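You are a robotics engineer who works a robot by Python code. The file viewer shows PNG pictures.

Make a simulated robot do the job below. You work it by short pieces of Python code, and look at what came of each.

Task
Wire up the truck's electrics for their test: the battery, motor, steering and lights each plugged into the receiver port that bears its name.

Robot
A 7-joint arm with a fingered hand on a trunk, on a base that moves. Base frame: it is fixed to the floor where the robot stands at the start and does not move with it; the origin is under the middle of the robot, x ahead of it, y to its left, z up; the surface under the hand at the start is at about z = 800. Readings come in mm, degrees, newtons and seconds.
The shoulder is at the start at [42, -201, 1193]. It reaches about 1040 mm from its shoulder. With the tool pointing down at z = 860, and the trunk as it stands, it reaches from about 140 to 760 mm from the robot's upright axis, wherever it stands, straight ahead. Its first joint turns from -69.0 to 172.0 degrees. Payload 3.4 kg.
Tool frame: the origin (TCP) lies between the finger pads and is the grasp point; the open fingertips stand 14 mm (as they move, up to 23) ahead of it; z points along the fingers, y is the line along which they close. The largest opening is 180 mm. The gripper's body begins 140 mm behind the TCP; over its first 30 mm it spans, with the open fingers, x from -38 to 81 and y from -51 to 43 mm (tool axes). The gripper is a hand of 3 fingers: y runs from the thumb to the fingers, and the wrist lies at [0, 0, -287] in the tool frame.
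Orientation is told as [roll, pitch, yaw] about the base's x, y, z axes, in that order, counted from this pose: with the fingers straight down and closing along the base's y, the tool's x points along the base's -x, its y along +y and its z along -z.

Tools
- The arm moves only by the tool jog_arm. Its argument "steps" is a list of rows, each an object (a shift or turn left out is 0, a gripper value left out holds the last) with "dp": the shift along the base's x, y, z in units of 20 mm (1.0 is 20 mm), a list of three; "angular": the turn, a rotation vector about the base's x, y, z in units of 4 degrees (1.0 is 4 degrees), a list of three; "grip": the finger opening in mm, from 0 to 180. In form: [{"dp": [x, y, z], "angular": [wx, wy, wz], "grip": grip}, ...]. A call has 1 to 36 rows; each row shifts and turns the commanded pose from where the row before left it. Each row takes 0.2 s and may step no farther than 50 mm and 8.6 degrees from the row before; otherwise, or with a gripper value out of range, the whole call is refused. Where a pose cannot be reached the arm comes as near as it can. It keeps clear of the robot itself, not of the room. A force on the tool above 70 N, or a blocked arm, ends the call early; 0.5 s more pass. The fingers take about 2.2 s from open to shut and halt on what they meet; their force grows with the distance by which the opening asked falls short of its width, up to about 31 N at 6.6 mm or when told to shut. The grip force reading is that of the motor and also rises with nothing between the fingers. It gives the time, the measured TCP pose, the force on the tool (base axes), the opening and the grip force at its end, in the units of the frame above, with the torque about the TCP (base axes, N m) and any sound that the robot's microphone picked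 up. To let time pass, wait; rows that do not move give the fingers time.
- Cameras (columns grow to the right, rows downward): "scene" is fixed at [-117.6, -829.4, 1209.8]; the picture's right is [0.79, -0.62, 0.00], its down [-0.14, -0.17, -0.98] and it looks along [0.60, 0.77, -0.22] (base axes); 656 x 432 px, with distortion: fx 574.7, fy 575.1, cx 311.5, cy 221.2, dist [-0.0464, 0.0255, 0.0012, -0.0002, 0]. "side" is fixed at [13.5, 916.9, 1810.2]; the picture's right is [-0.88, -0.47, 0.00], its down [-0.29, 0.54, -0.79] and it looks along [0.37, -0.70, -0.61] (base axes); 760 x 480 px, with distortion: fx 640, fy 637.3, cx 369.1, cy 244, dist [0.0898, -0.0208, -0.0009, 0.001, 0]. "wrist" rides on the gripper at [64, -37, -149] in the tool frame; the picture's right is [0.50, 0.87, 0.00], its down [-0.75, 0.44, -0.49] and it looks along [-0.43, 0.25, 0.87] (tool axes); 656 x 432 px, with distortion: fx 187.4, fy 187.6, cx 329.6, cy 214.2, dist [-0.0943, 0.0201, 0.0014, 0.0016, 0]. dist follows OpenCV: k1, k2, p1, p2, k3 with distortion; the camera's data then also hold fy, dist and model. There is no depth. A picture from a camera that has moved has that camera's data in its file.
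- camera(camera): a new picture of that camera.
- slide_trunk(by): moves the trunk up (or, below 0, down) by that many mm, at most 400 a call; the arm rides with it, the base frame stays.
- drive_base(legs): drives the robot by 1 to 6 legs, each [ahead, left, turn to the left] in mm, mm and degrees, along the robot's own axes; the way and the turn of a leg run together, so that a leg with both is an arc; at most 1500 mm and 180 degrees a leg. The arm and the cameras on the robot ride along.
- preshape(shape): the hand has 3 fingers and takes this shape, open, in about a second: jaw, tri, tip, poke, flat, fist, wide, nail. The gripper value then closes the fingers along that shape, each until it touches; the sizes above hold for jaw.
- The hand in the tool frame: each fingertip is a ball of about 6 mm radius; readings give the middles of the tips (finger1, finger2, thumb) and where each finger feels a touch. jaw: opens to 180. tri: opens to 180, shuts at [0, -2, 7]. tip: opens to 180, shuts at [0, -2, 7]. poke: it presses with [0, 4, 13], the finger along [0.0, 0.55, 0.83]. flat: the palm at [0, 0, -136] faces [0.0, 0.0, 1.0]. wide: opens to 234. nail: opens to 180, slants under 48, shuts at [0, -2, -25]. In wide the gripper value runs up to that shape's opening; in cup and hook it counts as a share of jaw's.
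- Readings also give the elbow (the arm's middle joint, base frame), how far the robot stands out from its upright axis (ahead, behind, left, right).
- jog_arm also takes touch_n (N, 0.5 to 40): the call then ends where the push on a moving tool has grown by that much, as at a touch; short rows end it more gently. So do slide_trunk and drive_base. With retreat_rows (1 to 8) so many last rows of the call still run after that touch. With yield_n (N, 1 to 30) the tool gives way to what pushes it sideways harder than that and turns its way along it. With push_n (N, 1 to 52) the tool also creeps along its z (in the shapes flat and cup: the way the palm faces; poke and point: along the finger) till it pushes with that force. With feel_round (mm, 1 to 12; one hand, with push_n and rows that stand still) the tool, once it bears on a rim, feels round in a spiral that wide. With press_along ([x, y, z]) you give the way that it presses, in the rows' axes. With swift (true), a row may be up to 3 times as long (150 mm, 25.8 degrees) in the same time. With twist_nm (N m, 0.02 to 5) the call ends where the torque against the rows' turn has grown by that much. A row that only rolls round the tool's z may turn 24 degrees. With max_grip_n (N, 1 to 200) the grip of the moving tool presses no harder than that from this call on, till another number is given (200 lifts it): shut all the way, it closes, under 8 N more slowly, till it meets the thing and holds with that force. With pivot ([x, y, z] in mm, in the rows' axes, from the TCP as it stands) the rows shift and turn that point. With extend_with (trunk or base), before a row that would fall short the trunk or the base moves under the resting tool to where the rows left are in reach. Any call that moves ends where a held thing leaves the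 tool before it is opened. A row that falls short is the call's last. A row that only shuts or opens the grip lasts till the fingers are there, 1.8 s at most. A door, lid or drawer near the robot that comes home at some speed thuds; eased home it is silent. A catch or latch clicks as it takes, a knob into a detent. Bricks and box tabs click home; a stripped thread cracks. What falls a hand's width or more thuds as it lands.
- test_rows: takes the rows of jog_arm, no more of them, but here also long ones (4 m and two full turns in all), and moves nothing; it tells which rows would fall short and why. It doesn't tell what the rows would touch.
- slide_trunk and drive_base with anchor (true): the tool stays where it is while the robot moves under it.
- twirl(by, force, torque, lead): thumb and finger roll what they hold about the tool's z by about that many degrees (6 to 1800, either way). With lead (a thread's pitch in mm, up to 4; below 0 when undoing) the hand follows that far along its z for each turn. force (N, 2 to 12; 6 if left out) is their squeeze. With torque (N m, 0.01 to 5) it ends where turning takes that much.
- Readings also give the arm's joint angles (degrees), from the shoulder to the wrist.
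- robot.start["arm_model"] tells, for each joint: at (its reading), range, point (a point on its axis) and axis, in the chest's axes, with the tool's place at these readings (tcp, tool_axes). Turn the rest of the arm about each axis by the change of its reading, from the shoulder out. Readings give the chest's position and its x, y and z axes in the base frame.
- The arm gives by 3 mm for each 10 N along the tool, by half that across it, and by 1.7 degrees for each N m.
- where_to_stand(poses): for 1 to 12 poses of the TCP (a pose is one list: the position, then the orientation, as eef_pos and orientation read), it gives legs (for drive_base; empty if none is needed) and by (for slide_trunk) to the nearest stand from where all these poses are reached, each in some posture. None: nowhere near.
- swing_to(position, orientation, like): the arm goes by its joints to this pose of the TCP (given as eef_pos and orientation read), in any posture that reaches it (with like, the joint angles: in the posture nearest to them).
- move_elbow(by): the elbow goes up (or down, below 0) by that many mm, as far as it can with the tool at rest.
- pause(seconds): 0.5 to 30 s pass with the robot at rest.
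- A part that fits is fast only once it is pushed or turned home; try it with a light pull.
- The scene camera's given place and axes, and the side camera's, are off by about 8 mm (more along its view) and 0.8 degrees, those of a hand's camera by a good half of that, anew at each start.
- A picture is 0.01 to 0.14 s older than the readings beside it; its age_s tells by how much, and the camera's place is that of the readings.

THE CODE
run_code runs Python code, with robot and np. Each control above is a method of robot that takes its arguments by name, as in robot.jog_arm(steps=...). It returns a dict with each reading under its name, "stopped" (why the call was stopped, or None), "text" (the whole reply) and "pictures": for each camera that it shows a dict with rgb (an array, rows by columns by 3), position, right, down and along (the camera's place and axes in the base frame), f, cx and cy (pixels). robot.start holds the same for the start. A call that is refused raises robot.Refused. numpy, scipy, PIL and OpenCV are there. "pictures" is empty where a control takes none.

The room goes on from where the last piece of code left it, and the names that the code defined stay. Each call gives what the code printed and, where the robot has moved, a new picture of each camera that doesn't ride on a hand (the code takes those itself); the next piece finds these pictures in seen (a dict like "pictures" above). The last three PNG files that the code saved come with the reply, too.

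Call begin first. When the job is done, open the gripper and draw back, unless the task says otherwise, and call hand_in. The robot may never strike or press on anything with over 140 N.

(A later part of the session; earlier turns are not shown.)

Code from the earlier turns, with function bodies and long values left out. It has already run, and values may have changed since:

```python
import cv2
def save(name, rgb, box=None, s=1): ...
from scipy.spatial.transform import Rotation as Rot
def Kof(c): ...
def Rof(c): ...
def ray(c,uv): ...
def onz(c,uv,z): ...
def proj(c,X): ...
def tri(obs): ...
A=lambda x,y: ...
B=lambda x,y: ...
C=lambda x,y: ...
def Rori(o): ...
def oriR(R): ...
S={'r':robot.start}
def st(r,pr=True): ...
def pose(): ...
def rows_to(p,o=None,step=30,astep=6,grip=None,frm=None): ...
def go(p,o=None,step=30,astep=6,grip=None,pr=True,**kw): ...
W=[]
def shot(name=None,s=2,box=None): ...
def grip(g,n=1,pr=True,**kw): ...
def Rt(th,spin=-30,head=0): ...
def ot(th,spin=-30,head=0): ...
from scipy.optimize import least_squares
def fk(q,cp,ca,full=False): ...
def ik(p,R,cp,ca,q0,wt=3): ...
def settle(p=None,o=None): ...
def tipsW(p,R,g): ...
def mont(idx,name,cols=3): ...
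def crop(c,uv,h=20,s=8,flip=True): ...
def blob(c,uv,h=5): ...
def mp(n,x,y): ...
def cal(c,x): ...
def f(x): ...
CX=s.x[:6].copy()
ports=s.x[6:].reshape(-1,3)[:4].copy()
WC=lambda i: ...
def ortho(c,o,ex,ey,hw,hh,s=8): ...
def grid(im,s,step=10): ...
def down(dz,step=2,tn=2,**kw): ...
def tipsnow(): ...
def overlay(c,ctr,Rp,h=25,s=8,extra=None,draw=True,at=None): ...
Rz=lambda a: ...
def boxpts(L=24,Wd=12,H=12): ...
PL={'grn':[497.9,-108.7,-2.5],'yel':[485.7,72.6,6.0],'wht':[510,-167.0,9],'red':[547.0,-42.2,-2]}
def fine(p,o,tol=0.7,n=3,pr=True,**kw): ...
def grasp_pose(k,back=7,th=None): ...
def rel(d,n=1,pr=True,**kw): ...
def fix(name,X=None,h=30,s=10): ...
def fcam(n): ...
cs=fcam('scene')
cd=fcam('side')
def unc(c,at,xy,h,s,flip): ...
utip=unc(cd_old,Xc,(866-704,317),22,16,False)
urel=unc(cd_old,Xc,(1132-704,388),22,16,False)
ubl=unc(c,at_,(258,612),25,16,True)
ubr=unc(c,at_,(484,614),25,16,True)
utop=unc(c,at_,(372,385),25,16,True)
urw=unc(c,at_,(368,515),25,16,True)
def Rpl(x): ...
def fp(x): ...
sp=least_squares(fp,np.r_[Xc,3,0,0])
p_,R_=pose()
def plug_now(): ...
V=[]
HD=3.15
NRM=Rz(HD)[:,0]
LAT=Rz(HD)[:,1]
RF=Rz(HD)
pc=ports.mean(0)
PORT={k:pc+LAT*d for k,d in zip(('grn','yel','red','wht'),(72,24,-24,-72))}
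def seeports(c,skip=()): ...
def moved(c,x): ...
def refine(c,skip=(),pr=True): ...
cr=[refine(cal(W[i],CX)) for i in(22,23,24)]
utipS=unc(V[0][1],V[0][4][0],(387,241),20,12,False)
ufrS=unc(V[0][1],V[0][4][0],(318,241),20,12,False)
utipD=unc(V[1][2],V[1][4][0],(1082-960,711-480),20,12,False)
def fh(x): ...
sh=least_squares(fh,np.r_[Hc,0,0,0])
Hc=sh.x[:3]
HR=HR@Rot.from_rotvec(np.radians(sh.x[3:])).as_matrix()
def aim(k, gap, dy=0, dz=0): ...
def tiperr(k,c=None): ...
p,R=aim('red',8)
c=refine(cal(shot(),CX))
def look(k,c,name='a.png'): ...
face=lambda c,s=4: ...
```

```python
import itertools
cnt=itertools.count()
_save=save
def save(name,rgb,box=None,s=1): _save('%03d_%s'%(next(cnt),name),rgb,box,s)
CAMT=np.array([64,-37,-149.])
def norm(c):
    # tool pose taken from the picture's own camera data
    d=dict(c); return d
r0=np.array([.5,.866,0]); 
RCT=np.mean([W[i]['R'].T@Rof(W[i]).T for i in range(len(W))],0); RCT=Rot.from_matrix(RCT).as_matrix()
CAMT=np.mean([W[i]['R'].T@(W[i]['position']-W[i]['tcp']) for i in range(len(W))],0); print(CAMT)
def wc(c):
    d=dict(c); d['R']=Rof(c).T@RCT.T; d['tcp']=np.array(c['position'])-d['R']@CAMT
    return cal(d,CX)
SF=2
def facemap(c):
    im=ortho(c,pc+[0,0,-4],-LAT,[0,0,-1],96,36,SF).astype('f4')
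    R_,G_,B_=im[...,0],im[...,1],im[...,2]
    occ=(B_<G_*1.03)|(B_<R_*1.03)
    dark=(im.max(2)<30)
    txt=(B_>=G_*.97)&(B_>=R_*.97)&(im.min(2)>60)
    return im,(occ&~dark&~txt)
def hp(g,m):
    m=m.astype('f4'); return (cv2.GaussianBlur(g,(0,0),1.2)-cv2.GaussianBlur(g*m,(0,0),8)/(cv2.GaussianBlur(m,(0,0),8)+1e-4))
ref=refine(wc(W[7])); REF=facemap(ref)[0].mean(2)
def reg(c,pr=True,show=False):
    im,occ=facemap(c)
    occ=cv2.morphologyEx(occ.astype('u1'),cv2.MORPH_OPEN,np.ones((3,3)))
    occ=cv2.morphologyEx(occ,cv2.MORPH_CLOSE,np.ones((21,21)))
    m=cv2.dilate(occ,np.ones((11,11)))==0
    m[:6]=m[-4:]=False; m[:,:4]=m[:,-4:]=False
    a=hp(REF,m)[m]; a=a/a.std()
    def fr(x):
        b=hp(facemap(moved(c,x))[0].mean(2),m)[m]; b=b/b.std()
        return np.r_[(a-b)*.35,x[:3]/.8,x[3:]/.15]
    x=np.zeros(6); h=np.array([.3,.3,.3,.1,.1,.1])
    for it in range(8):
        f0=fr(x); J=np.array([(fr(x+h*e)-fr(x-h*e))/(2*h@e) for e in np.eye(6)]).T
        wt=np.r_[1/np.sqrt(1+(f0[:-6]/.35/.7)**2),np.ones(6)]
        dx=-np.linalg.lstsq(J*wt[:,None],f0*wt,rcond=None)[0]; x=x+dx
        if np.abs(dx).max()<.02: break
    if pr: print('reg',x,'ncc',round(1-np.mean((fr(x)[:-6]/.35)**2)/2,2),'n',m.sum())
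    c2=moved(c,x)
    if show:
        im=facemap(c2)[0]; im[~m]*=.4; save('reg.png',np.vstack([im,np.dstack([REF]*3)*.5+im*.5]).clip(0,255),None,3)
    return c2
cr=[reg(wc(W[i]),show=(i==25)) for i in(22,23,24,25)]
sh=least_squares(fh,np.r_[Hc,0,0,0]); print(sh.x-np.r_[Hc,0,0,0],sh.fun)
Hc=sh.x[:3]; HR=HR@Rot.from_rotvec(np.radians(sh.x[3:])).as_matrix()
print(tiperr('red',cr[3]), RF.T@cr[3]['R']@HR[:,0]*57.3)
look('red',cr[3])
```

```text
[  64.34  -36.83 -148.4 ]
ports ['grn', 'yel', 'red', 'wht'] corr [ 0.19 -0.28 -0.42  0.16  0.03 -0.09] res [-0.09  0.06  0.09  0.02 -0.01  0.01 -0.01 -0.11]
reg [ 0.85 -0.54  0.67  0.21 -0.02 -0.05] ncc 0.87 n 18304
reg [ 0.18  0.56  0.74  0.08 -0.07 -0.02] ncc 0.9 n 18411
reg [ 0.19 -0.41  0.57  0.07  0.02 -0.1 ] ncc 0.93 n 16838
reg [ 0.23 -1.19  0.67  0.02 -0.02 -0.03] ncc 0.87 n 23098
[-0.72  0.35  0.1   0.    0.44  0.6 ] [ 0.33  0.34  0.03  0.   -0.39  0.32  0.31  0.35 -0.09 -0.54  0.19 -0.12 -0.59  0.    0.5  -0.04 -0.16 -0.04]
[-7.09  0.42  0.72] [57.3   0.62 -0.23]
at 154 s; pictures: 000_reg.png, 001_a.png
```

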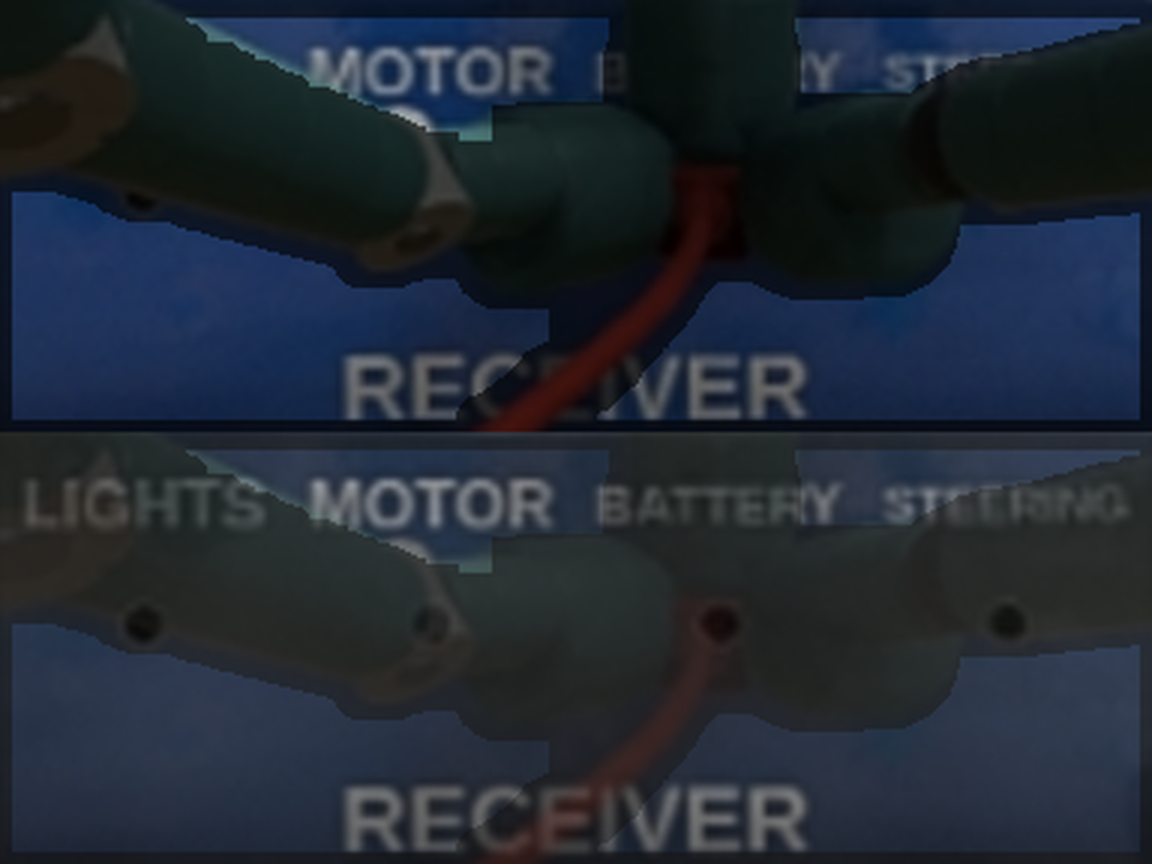

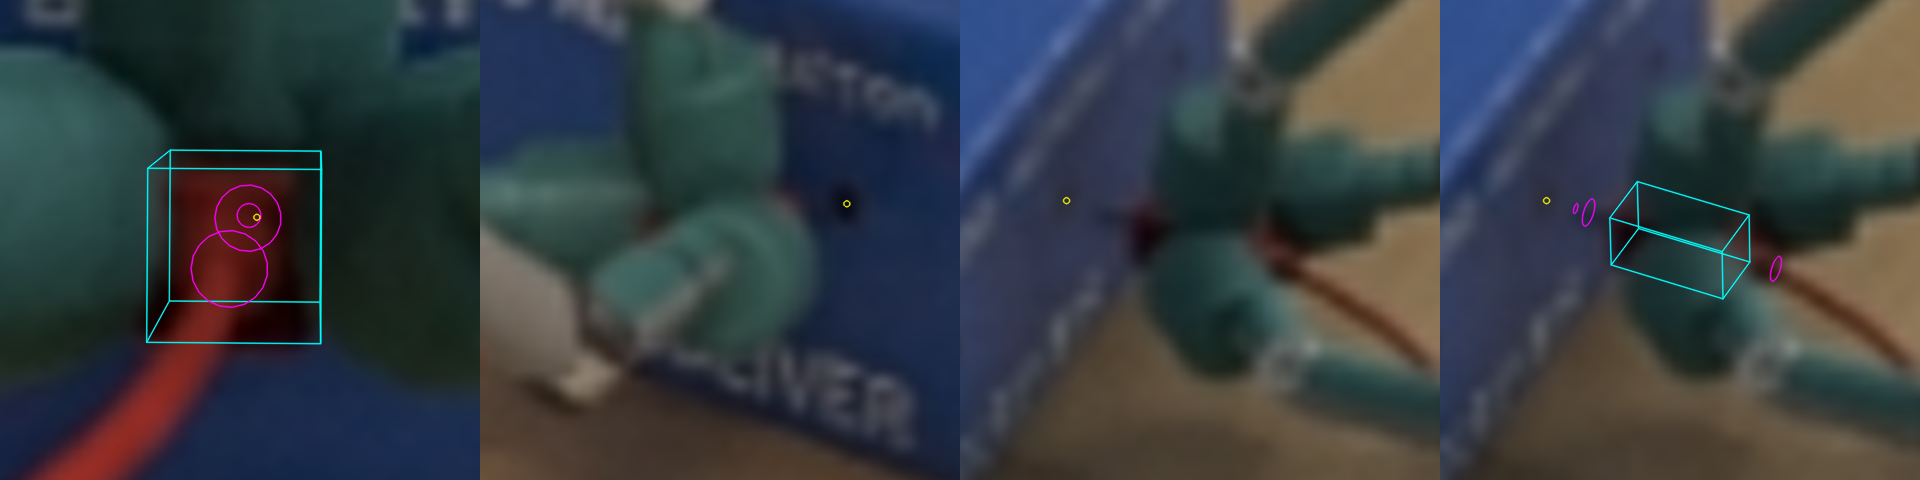

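```python
def relf(v,n=1,pr=False,**kw): return rel(RF@np.array(v,float),n,pr,**kw)
def state(k,img=True):
    settle(); r=S['r']; c=reg(wc(shot()),pr=False)
    print('tip',tiperr(k,c),'F',RF.T@np.array(r['mean force']),'gf',r['grasp_force'],'w',r['width'],r['fingertips'])
    if img: look(k,c)
    return c
relf([0,-.9,-.3]); relf([3,0,0],2)
r=relf([9,0,0],18,touch_n=2.5); print(r['stopped'],r['ft_force'],[l for l in r['text'].split('\n') if 'sound' in l or 'heard' in l])
c=state('red')
```

```text
stopped in row 14: the force on the tool changed by as much as was asked; the commanded pose now lies on the row's line, as far along as the tool got [-0.3, 1.2, 0.9] []
W 26
tip [0.92 0.44 0.14] F [-0.54  0.97  0.98] gf 21.7 w 16.8 [[8.7, 6.6, 4.5], [-0.8, 1.2, 2.9], [0.4, -9.4, 5.0]]
at 159 s; pictures: scene, side, 002_a.png
```

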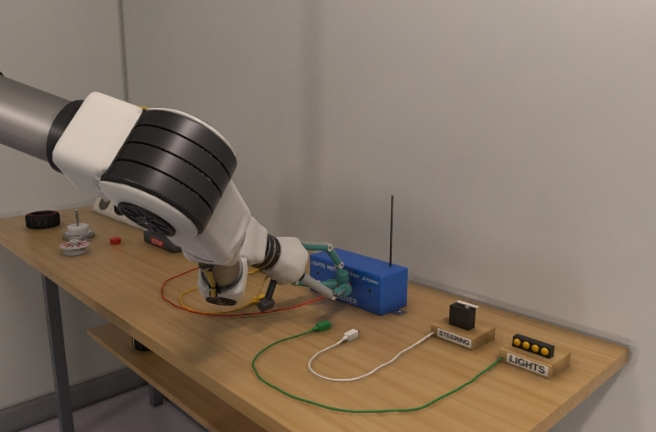

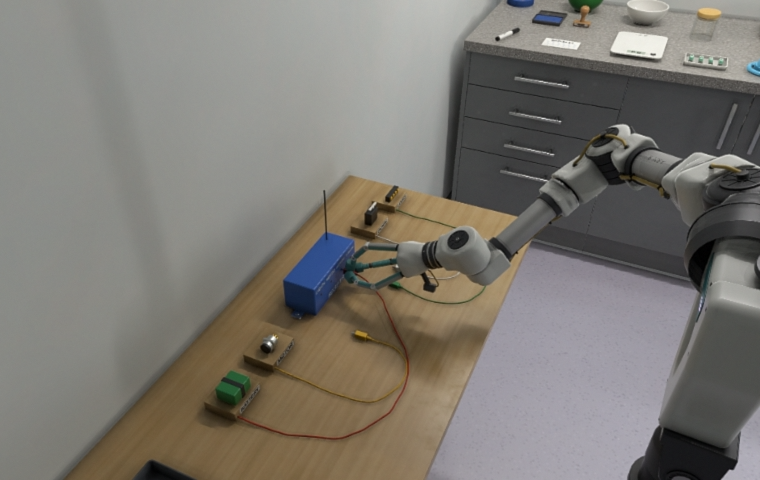

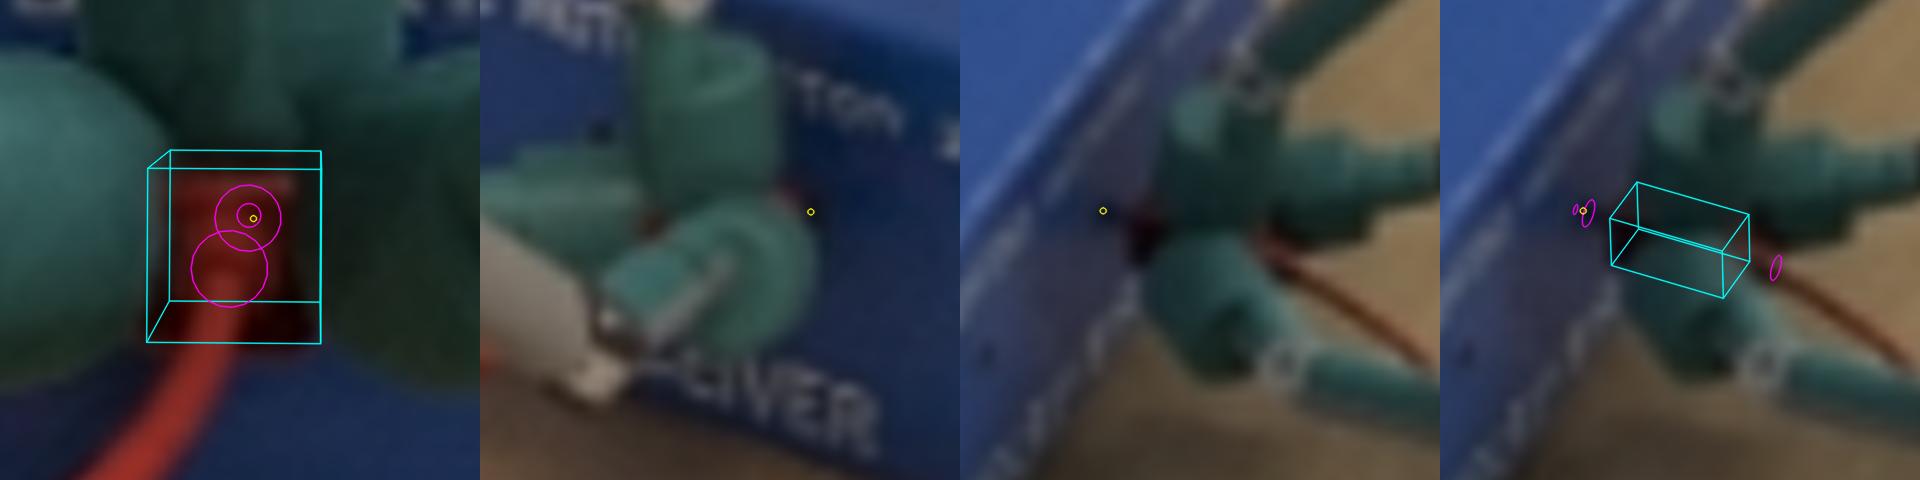

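```python
def extra(r): 
    known=('time_s','eef_pos','orientation','ft_force','torque','width','grasp_force','shape','fingertips','touch','joint','elbow','trunk','robot x','stands','chest','mean force')
    return [l for l in r['text'].split('\n') if not l.startswith(known)]
relf([0,.5,.6])
r=relf([4,0,0],8,touch_n=4); print(r['ft_force'],extra(r))
c=state('red')
```

```text
[-3.9, 0.0, 2.3] []
W 27
tip [3.14 0.58 1.41] F [-4.33  0.76  2.39] gf 30.8 w 17.1 [[8.7, 6.6, 4.5], [0.0, -0.4, 2.2], [-0.6, -9.9, 3.4]]
at 163 s; pictures: scene, side, 003_a.png
```

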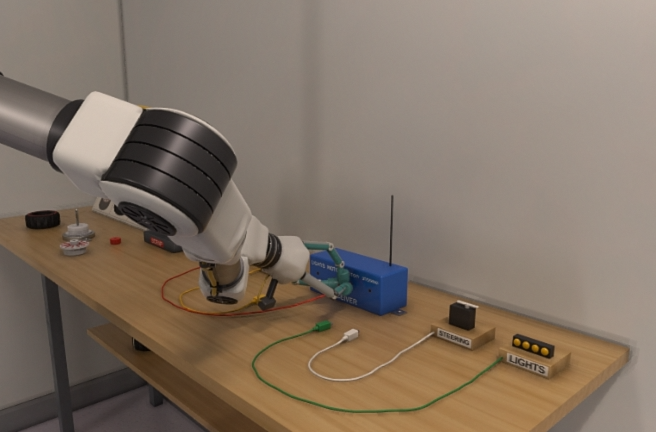

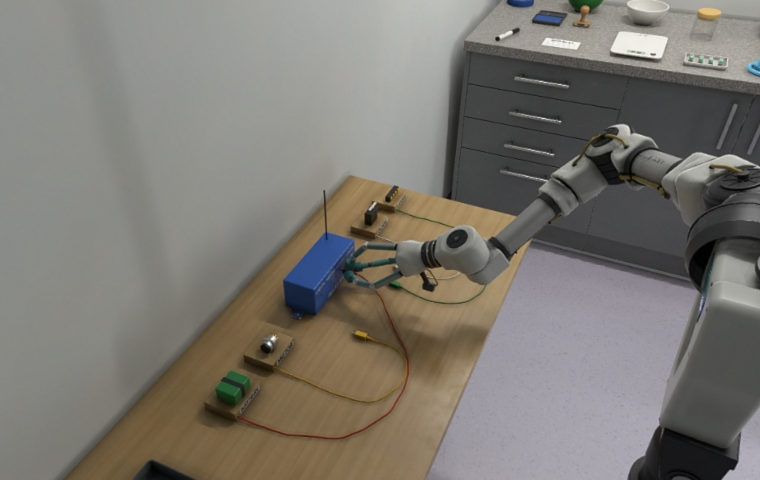

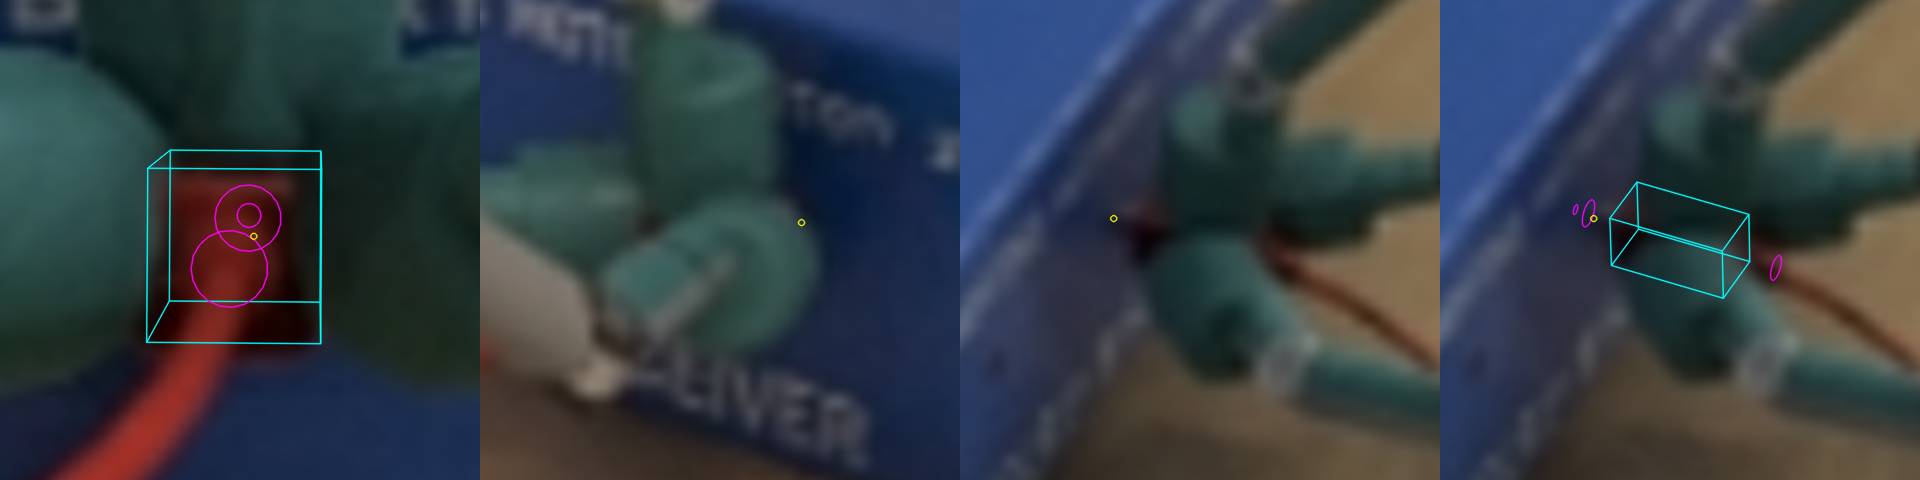

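```python
r=relf([-7,0,0],7); print(r['ft_force'])
c=state('red')
def strip(ii,name='s.png'):
    ims=[]
    for i in ii:
        im=crop(W[i],(331,209),16,14).astype(float); im=255*(im/255)**.6*1.15
        im=im.clip(0,255).astype('u1')
        for t in range(0,448,56): im[t,::4]=(0,255,255); im[::4,t]=(0,255,255)
        ims.append(im)
    save(name,np.hstack(ims))
strip([22,25,27,28])
```

```text
[1.1, -0.5, 0.1]
W 28
tip [-2.21  0.66  0.76] F [ 0.27  0.38 -0.05] gf 25.7 w 16.5 [[8.7, 6.6, 4.5], [-0.5, 0.3, 3.4], [-0.6, -9.9, 3.4]]
at 166 s; pictures: scene, side, 004_a.png, 005_s.png
```

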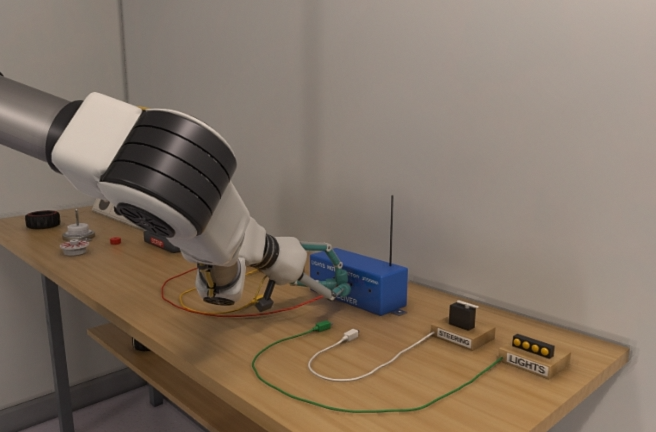

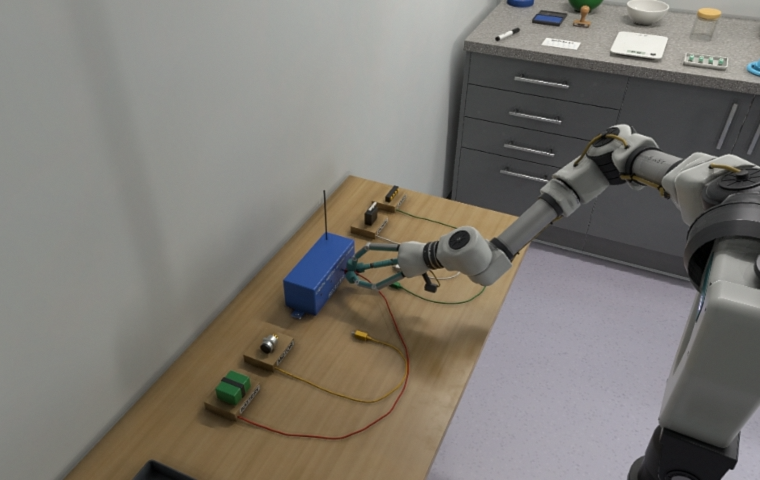

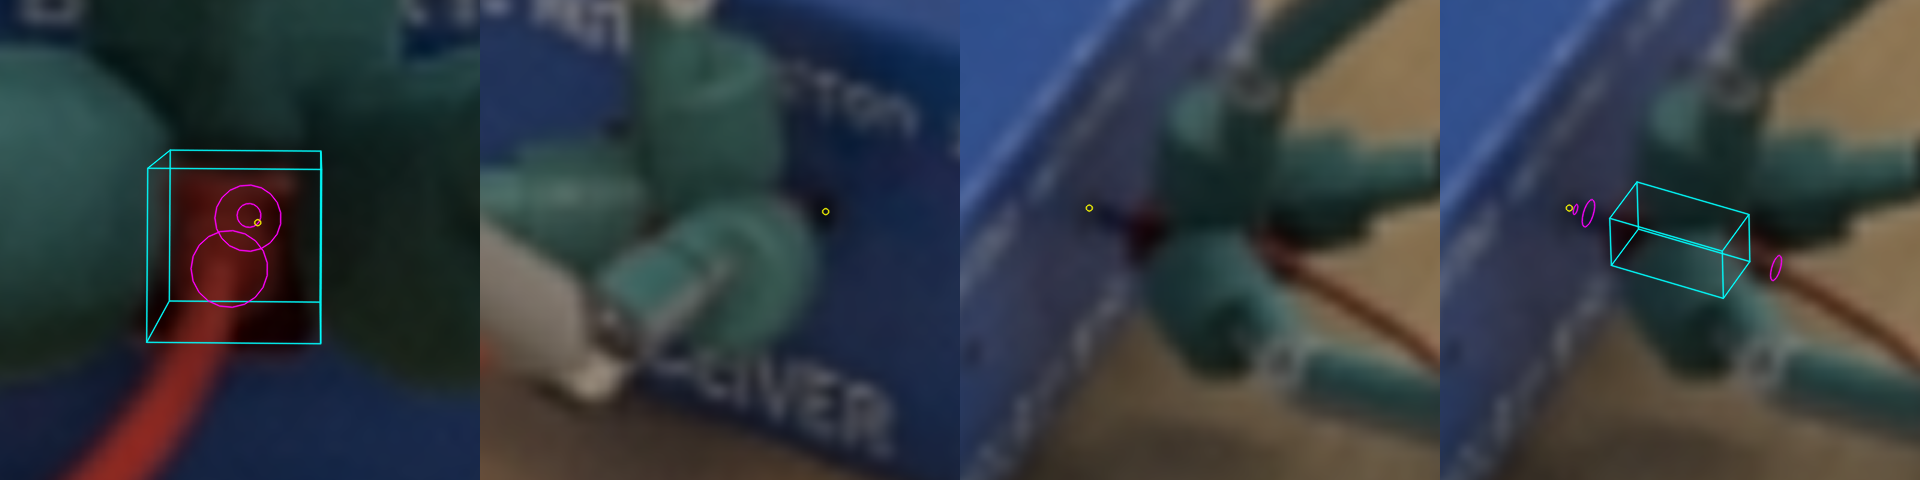

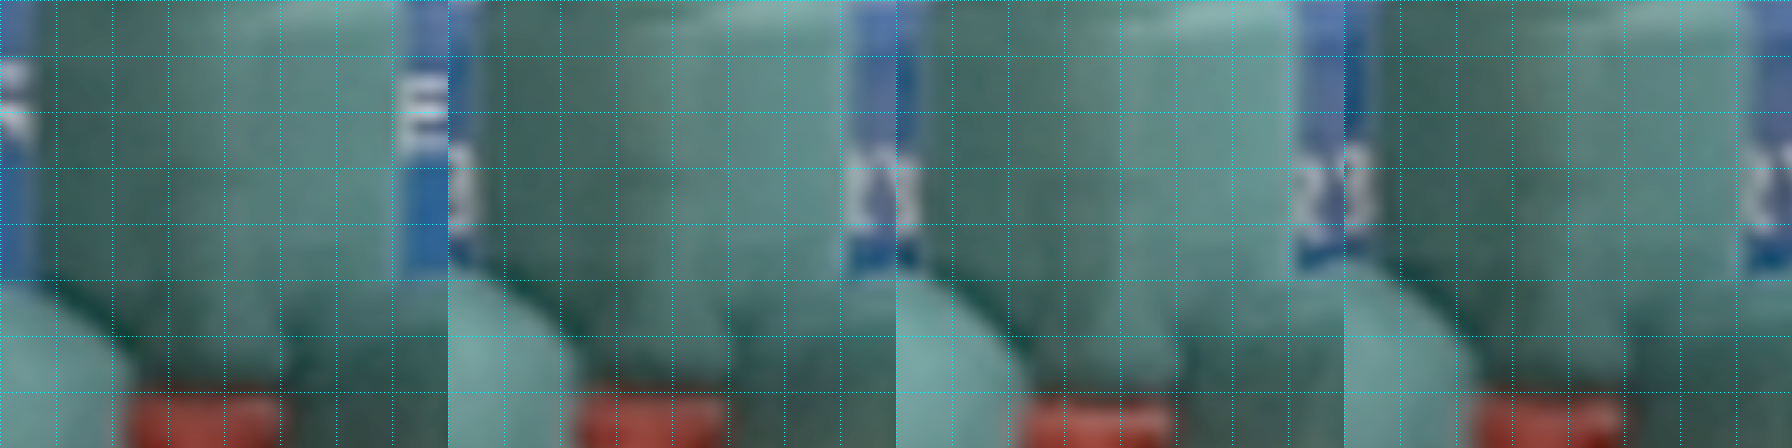

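```python
def mf(t=0.8):
    r=st(robot.pause(seconds=t),False); return RF.T@np.array(r['mean force'])
def probe(offs,d):
    out=[]
    for dy,dz in offs:
        relf([0,dy,dz]); 
        relf([d,0,0],5); F=mf(); print((dy,dz),'F',F,'gf',S['r']['grasp_force'],extra(S['r']))
        relf([-d,0,0],3); relf([0,-dy,-dz])
print(mf(1.5))
probe([(7,0),(0,0),(0,1.5),(0,3),(1.5,1.5),(-1.5,1.5)],4.7)
c=state('red',False)
```

```text
[ 0.03  0.02 -0.04]
(7, 0) F [-0.04  0.04 -0.05] gf 28.1 []
(0, 0) F [-0.1   0.07 -0.08] gf 31.0 []
(0, 1.5) F [-0.38 -0.22  0.06] gf 31.1 []
(0, 3) F [ 0.11 -0.22  0.05] gf 30.9 []
(1.5, 1.5) F [0.11 0.13 0.22] gf 30.9 []
(-1.5, 1.5) F [0.22 0.01 0.11] gf 30.6 []
W 29
tip [0.65 2.14 0.75] F [-0.28 -0.09 -0.11] gf 30.9 w 0.0 [[2.8, -12.3, 5.3], [14.5, 1.2, 0.9], [-0.2, 5.1, 5.3]]
at 194 s; pictures: scene, side
```

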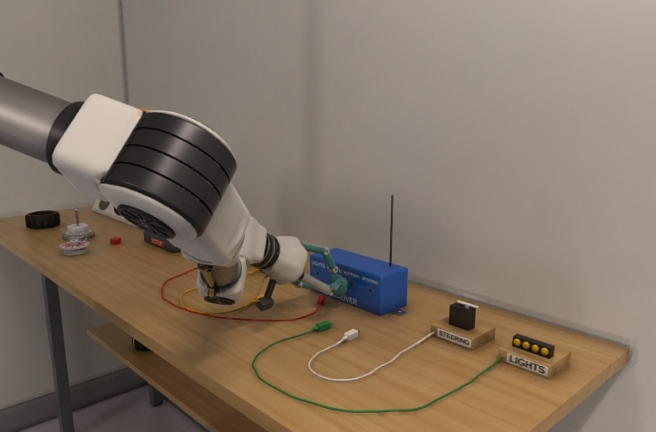

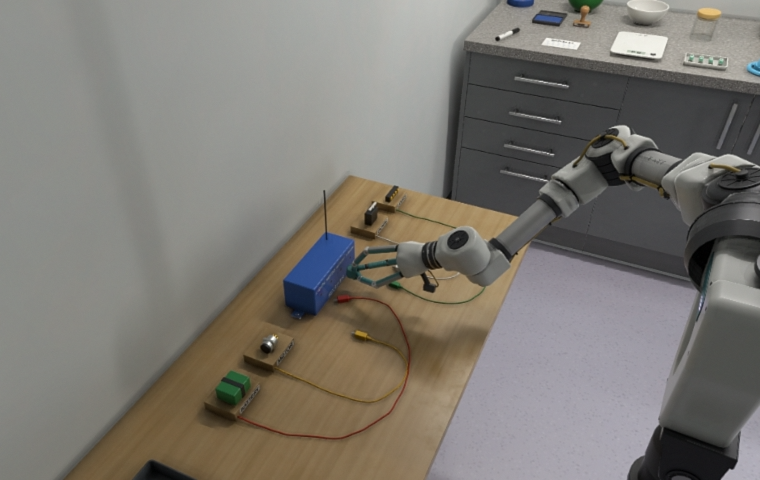

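```python
relf([-30,0,10],4); grip(70)
go([520,-10,885],ot(35,-30,3),grip=120); settle(); c1=reg(wc(shot()))
go([500,0,875],ot(5,-30,3)); settle(); c2=reg(wc(shot()))
save('a.png',np.hstack([grid(ortho(c,[570,0,812],[0,-1,0],[-1,0,0],45,50,8),8) for c in(c1,c2)]))
```

```text
g 70 w 69.8 gf 0.0 [[36.3, 20.1, 6.8], [-35.9, 20.9, 8.2], [0.2, -41.5, 6.9]] None
pos [519.5, -11.0, 884.7] ori [19.4, -29.9, -32.2] F [-0.4, 0.9, 0.1] T [-0.01, 0.02, 0.02] w 120.9 gf 0.0 stop None
W 30
reg [ 0.4  -0.62 -0.22  0.21  0.25 -0.21] ncc 0.94 n 50384
pos [499.9, 2.1, 874.9] ori [2.5, -4.2, -27.1] F [-0.1, 0.6, -0.5] T [-0.01, 0.03, 0.0] w 120.9 gf 0.1 stop None
W 31
reg [ 0.69  0.02 -0.27  0.06  0.15 -0.27] ncc 0.91 n 44774
at 204 s; pictures: scene, side, 006_a.png
```

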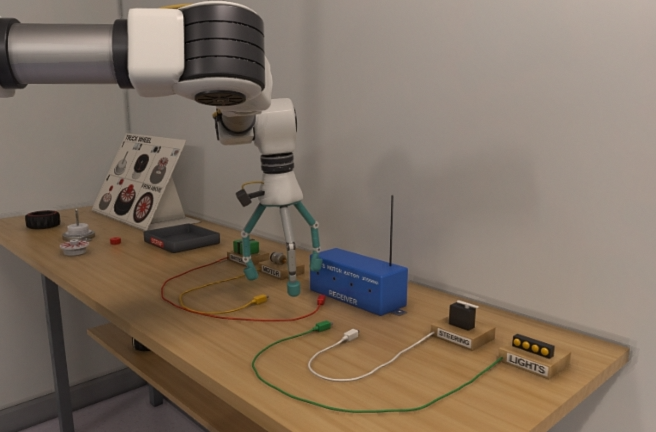

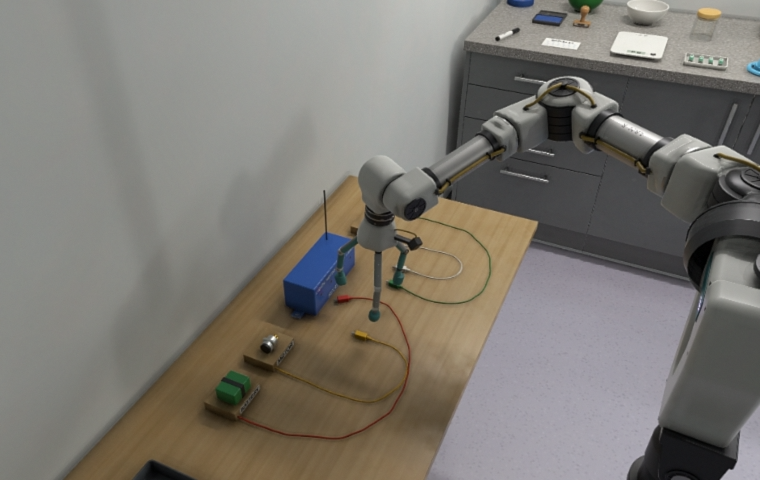

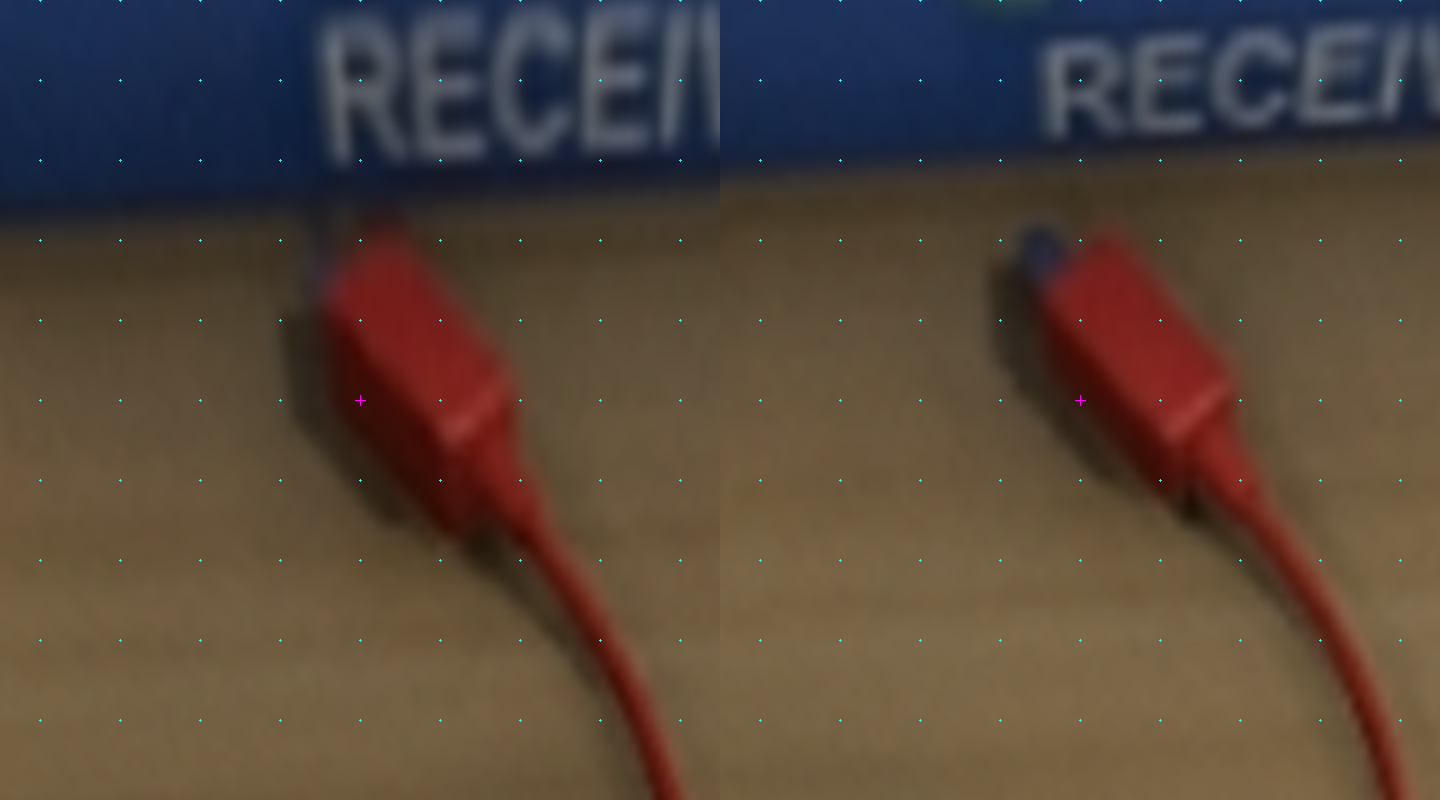

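```python
PL['red']=[577.9,-7.5,39]
TH=50
def approach(k,back=6.5):
    p,R=grasp_pose(k,back)
    fine(p+[0,0,22],oriR(R),tol=1.5,grip=26)
    c=reg(wc(shot()))
    save('a.png',overlay(c,np.array([*PL[k][:2],806]),Rz(PL[k][2]),40,8,extra=np.array(c['tips'])@c['R'].T+c['tcp']))
    print('err',c['tcp']-p,S['r']['joint angles'])
    return p,R,c
p,R=grasp_pose('red',6.5)
go([530,-30,880],oriR(R),grip=26)
p,R,c=approach('red')
```

```text
pos [529.6, -31.4, 881.3] ori [31.0, -41.5, -2.9] F [0.2, 0.3, -0.8] T [-0.01, -0.03, 0.03] w 26.8 gf 0.1 stop None
pos [571.6, -12.5, 840.3] ori [30.5, -41.5, -2.7] F [0.0, 0.4, 0.5] T [-0.02, -0.03, 0.03] w 26.8 gf 0.1 stop None
W 32
reg [-0.35 -1.7  -0.29  0.03 -0.05 -0.  ] ncc 0.93 n 30192
err [-0.57 -1.42 22.33] [72.9, 56.7, -105.2, 100.5, 38.8, -15.2, -20.8]
at 211 s; pictures: scene, side, 007_a.png
```

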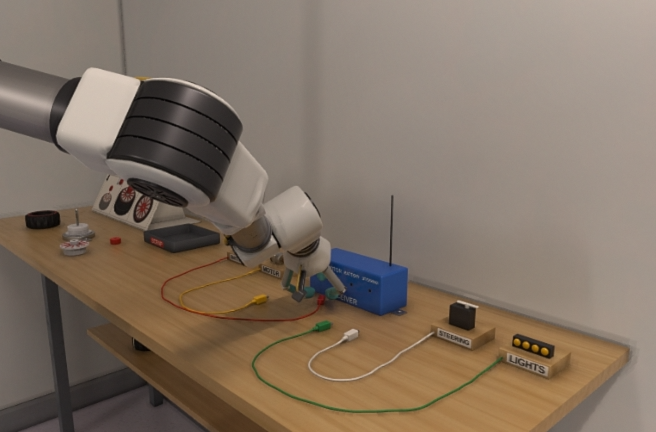

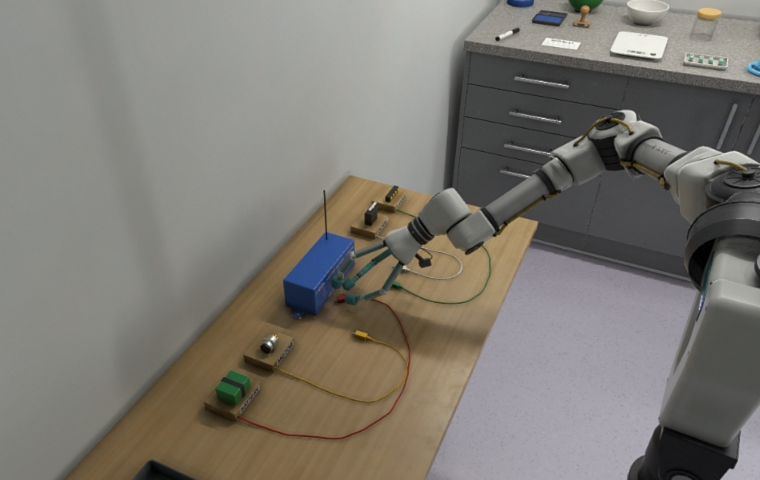

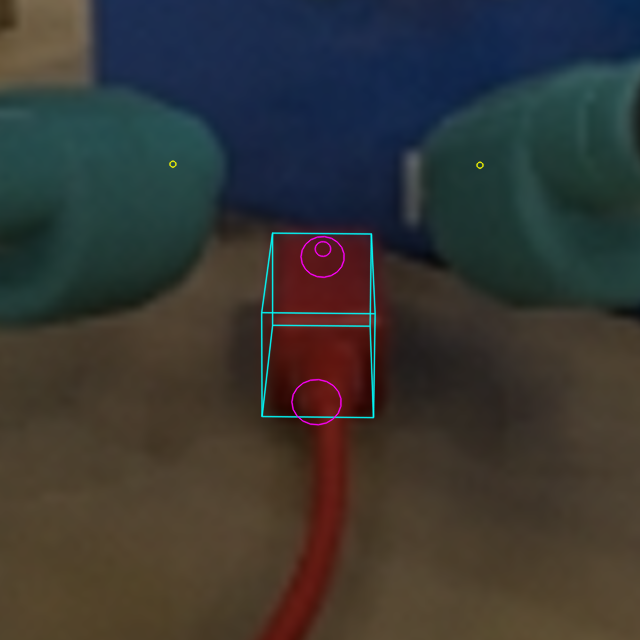

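```python
def tipsH(a):
    p,R=pose(); return (np.array(S['r']['fingertips'])@R.T)@Rz(a)
def strip(ii,name='s.png',ctr=(331,193),h=20,s=10):
    ims=[]
    for i in ii:
        im=crop(W[i],ctr,h,s).astype(float); im=255*(im/255)**.6*1.1
        im=im.clip(0,255).astype('u1')
        for t in range(0,2*h*s,5*s): im[t,::4]=(0,255,255); im[::4,t]=(0,255,255)
        ims.append(im)
    save(name,np.hstack(ims))
grip(22)
rel([0.5,0.5,-13],4)
r=down(14,1,1.5); print(r.get('touch'),r['fingertips']); print(mf())
ii=[]
shot(); ii.append(len(W)-1)
for F in (3,5,7):
    r=grip(0,3,max_grip_n=F); settle(); r=S['r']; print(F,r['grasp_force'],r['width'],r.get('touch'),r['mean force']); print(tipsH(39).ravel())
    shot(); ii.append(len(W)-1)
strip(ii)
```

```text
g 22 w 22.4 gf 0.0 [[14.0, 8.1, 7.0], [-15.4, 7.7, 7.4], [-0.2, -17.3, 6.2]] None
pos [572.3, -14.1, 827.0] ori [30.5, -41.5, -2.7] F [-0.3, -0.5, 0.1] T [-0.02, 0.0, 0.01] w 22.4 gf 0.0 stop None
pos [571.5, -13.0, 817.6] ori [30.5, -41.7, -2.7] F [0.3, -0.4, 2.1] T [-0.03, -0.06, -0.01] w 21.7 gf 0.1 stop stopped in row 13: the force on the tool changed by as much as was asked; the commanded pose now lies on the row's line, as far along as the tool got
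[None, None, [4.1, -17.6, 15.5]] [[14.8, 8.9, 7.4], [-15.4, 7.7, 7.4], [-0.2, -17.3, 6.2]]
[0.21 0.64 1.78]
W 33
g 0 w 10.3 gf 3.3 [[10.8, 7.5, 6.8], [-4.4, 2.0, 7.1], [-0.1, -12.6, 7.0]] None
3 2.4 9.5 [[8.0, 3.7, 7.6], [-2.1, 0.8, 11.9], [1.9, -9.1, 7.6]] [0.46, -0.2, 1.37]
[  1.61  11.87  -8.7    8.53  -0.47  -0.88   1.37 -10.99  -9.22]
W 34
g 0 w 10.1 gf 3.7 [[10.1, 7.0, 6.7], [-4.4, 2.0, 7.1], [0.2, -12.0, 6.9]] None
5 4.3 10.3 [[8.2, 3.8, 7.5], [-2.2, 0.8, 12.4], [2.4, -8.8, 6.8]] [0.5, -0.16, 1.68]
[  1.75  11.09  -8.35   8.53  -0.46  -0.87   1.15 -10.4   -9.05]
W 35
g 0 w 9.9 gf 6.9 [[10.1, 7.0, 6.7], [-4.4, 2.0, 7.1], [-0.4, -12.2, 7.3]] None
7 6.8 9.8 [[8.0, 3.1, 7.5], [-2.9, 0.5, 12.7], [2.7, -8.0, 7.6]] [0.63, 0.17, 2.84]
[  1.75  11.09  -8.35   8.53  -0.46  -0.87   1.92 -10.79  -9.07]
W 36
at 221 s; pictures: scene, side, 008_s.png
```

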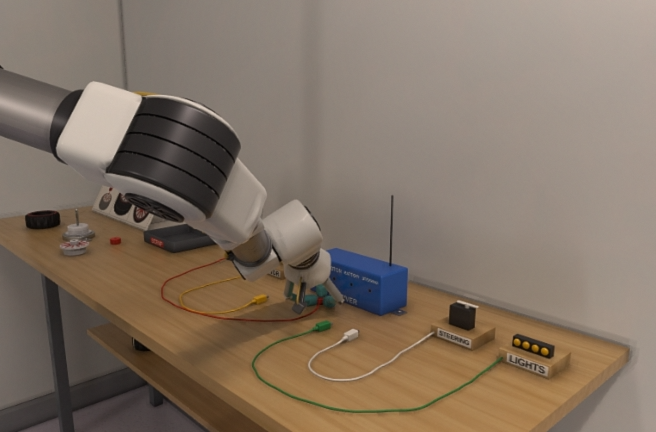

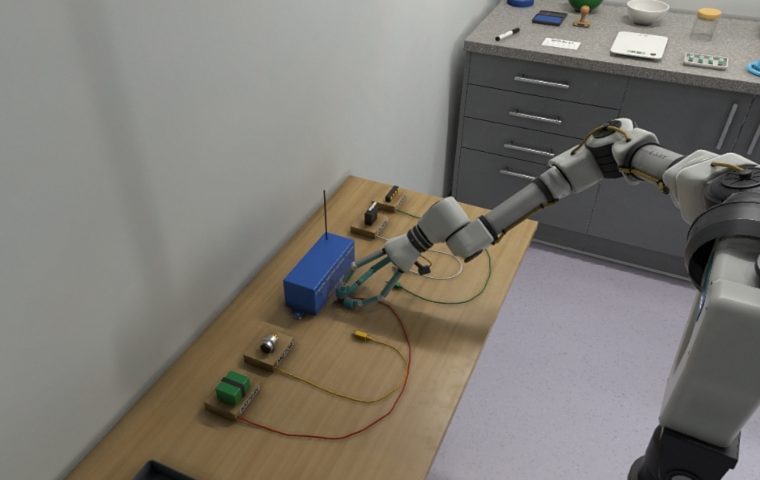

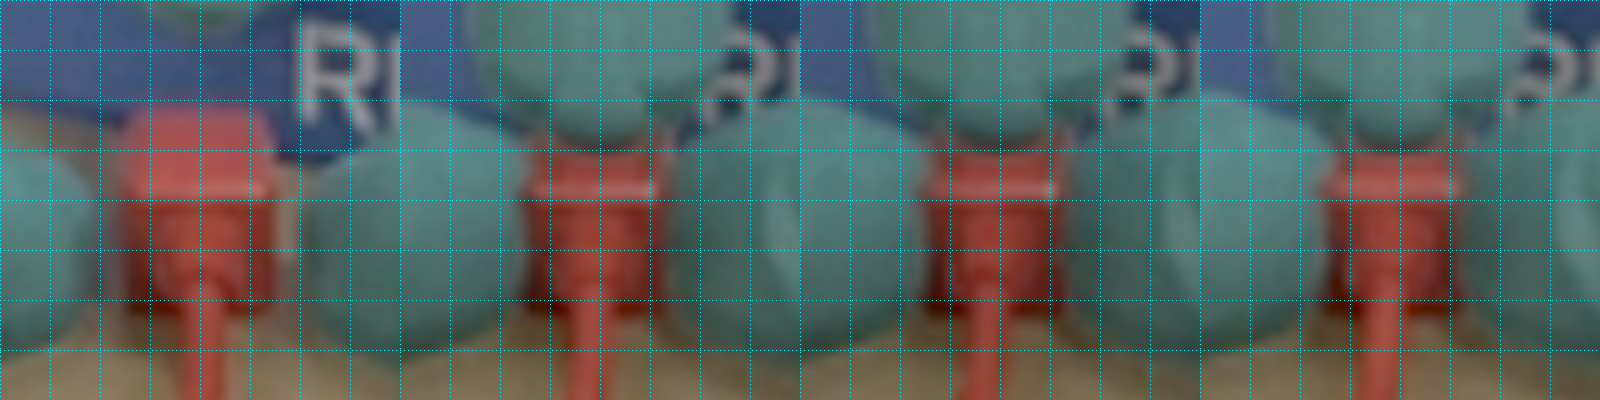

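```python
ii=[len(W)-1]
r=rel([0,0,10],5); 
for t in (0.5,3,6):
    F=mf(t); r=S['r']; print(r['grasp_force'],r['width'],r.get('touch'),F); print(tipsH(39).ravel()); shot(); ii.append(len(W)-1)
strip(ii)
```

```text
pos [572.2, -14.0, 827.8] ori [30.6, -41.5, -2.8] F [-1.1, -0.4, -0.8] T [0.02, 0.03, -0.02] w 10.2 gf 3.2 stop None
2.5 8.8 [[8.0, 3.0, 10.8], None, [2.1, -7.4, 7.0]] [ 0.1  -0.08 -0.11]
[ 2.29  8.79 -7.23  4.24  0.45 -4.59  0.66 -9.72 -7.58]
W 37
2.7 7.6 [[7.0, 3.4, 11.4], None, [2.1, -7.2, 7.5]] [-0.06  0.06 -0.1 ]
[ 3.61 10.11 -6.89  4.24  0.45 -4.59  2.47 -8.96 -8.23]
W 38
3.4 7.6 [[7.4, 3.4, 11.3], None, [1.8, -6.4, 6.9]] [-0.02 -0.08 -0.1 ]
[ 2.8   9.14 -7.4   4.24  0.45 -4.59  2.47 -8.96 -8.23]
W 39
at 232 s; pictures: scene, side, 009_s.png
```

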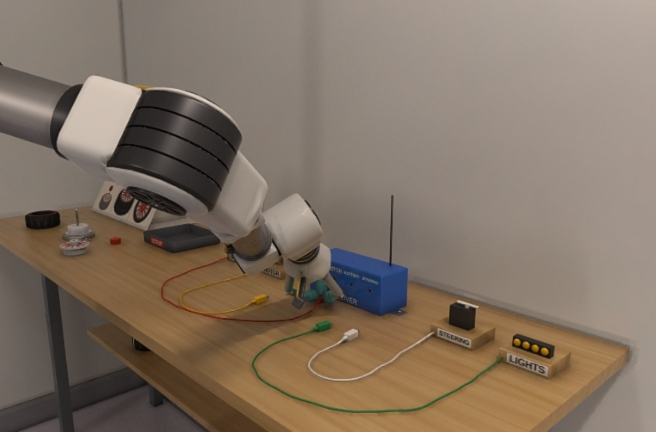

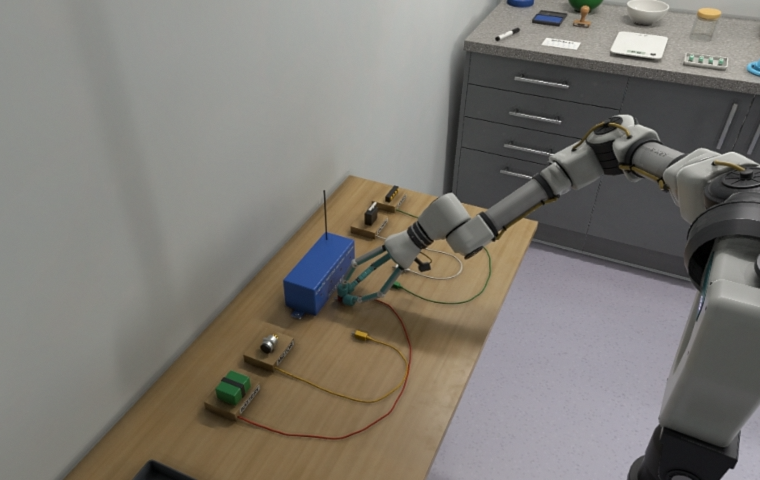

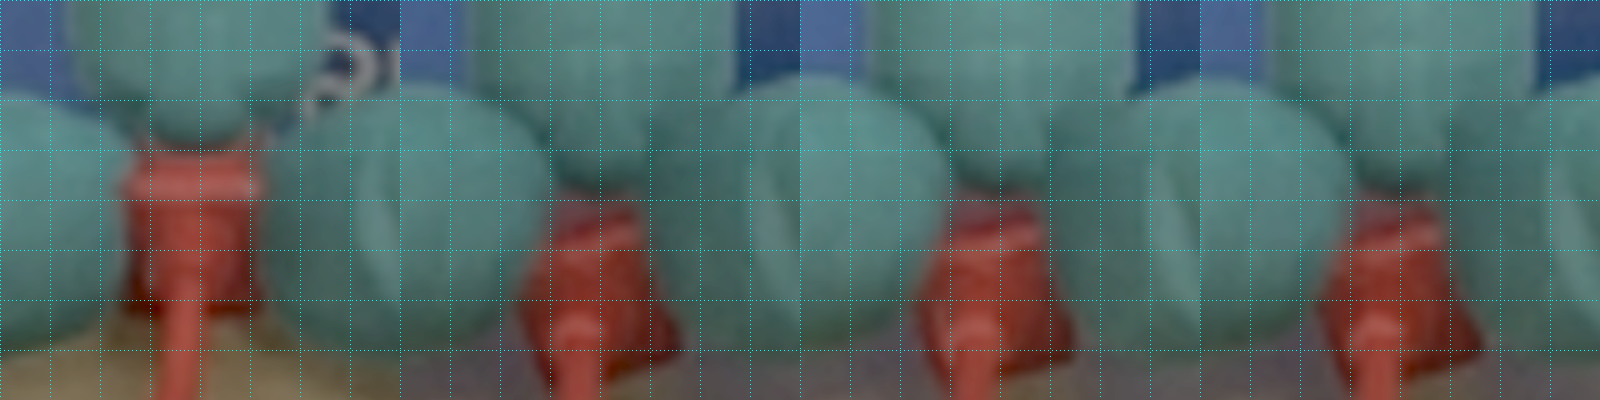

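```python
rel([0,0,-5],4); grip(26,2,max_grip_n=200); 
r=down(10,1,1.5); settle()
c=reg(wc(shot()))
save('a.png',np.hstack([overlay(c,np.array([*PL['red'][:2],806]),Rz(PL['red'][2]),30,8,draw=d) for d in(False,True)]))
```

```text
pos [570.3, -12.5, 825.1] ori [30.7, -41.5, -2.8] F [-0.5, 0.4, 2.6] T [0.02, 0.02, -0.01] w 7.6 gf 3.7 stop None
g 26 w 25.9 gf 0.0 [[18.2, 9.3, 8.2], [-15.3, 9.0, 6.7], [-0.9, -19.9, 7.7]] None
pos [570.6, -12.6, 819.3] ori [30.6, -41.5, -2.8] F [0.5, 0.0, 0.5] T [-0.01, -0.02, -0.01] w 25.6 gf 0.0 stop stopped in row 7: the force on the tool changed by as much as was asked; the commanded pose now lies on the row's line, as far along as the tool got
W 40
reg [-0.18 -0.56 -0.6   0.02 -0.02 -0.05] ncc 0.92 n 30020
at 237 s; pictures: scene, side, 010_a.png
```

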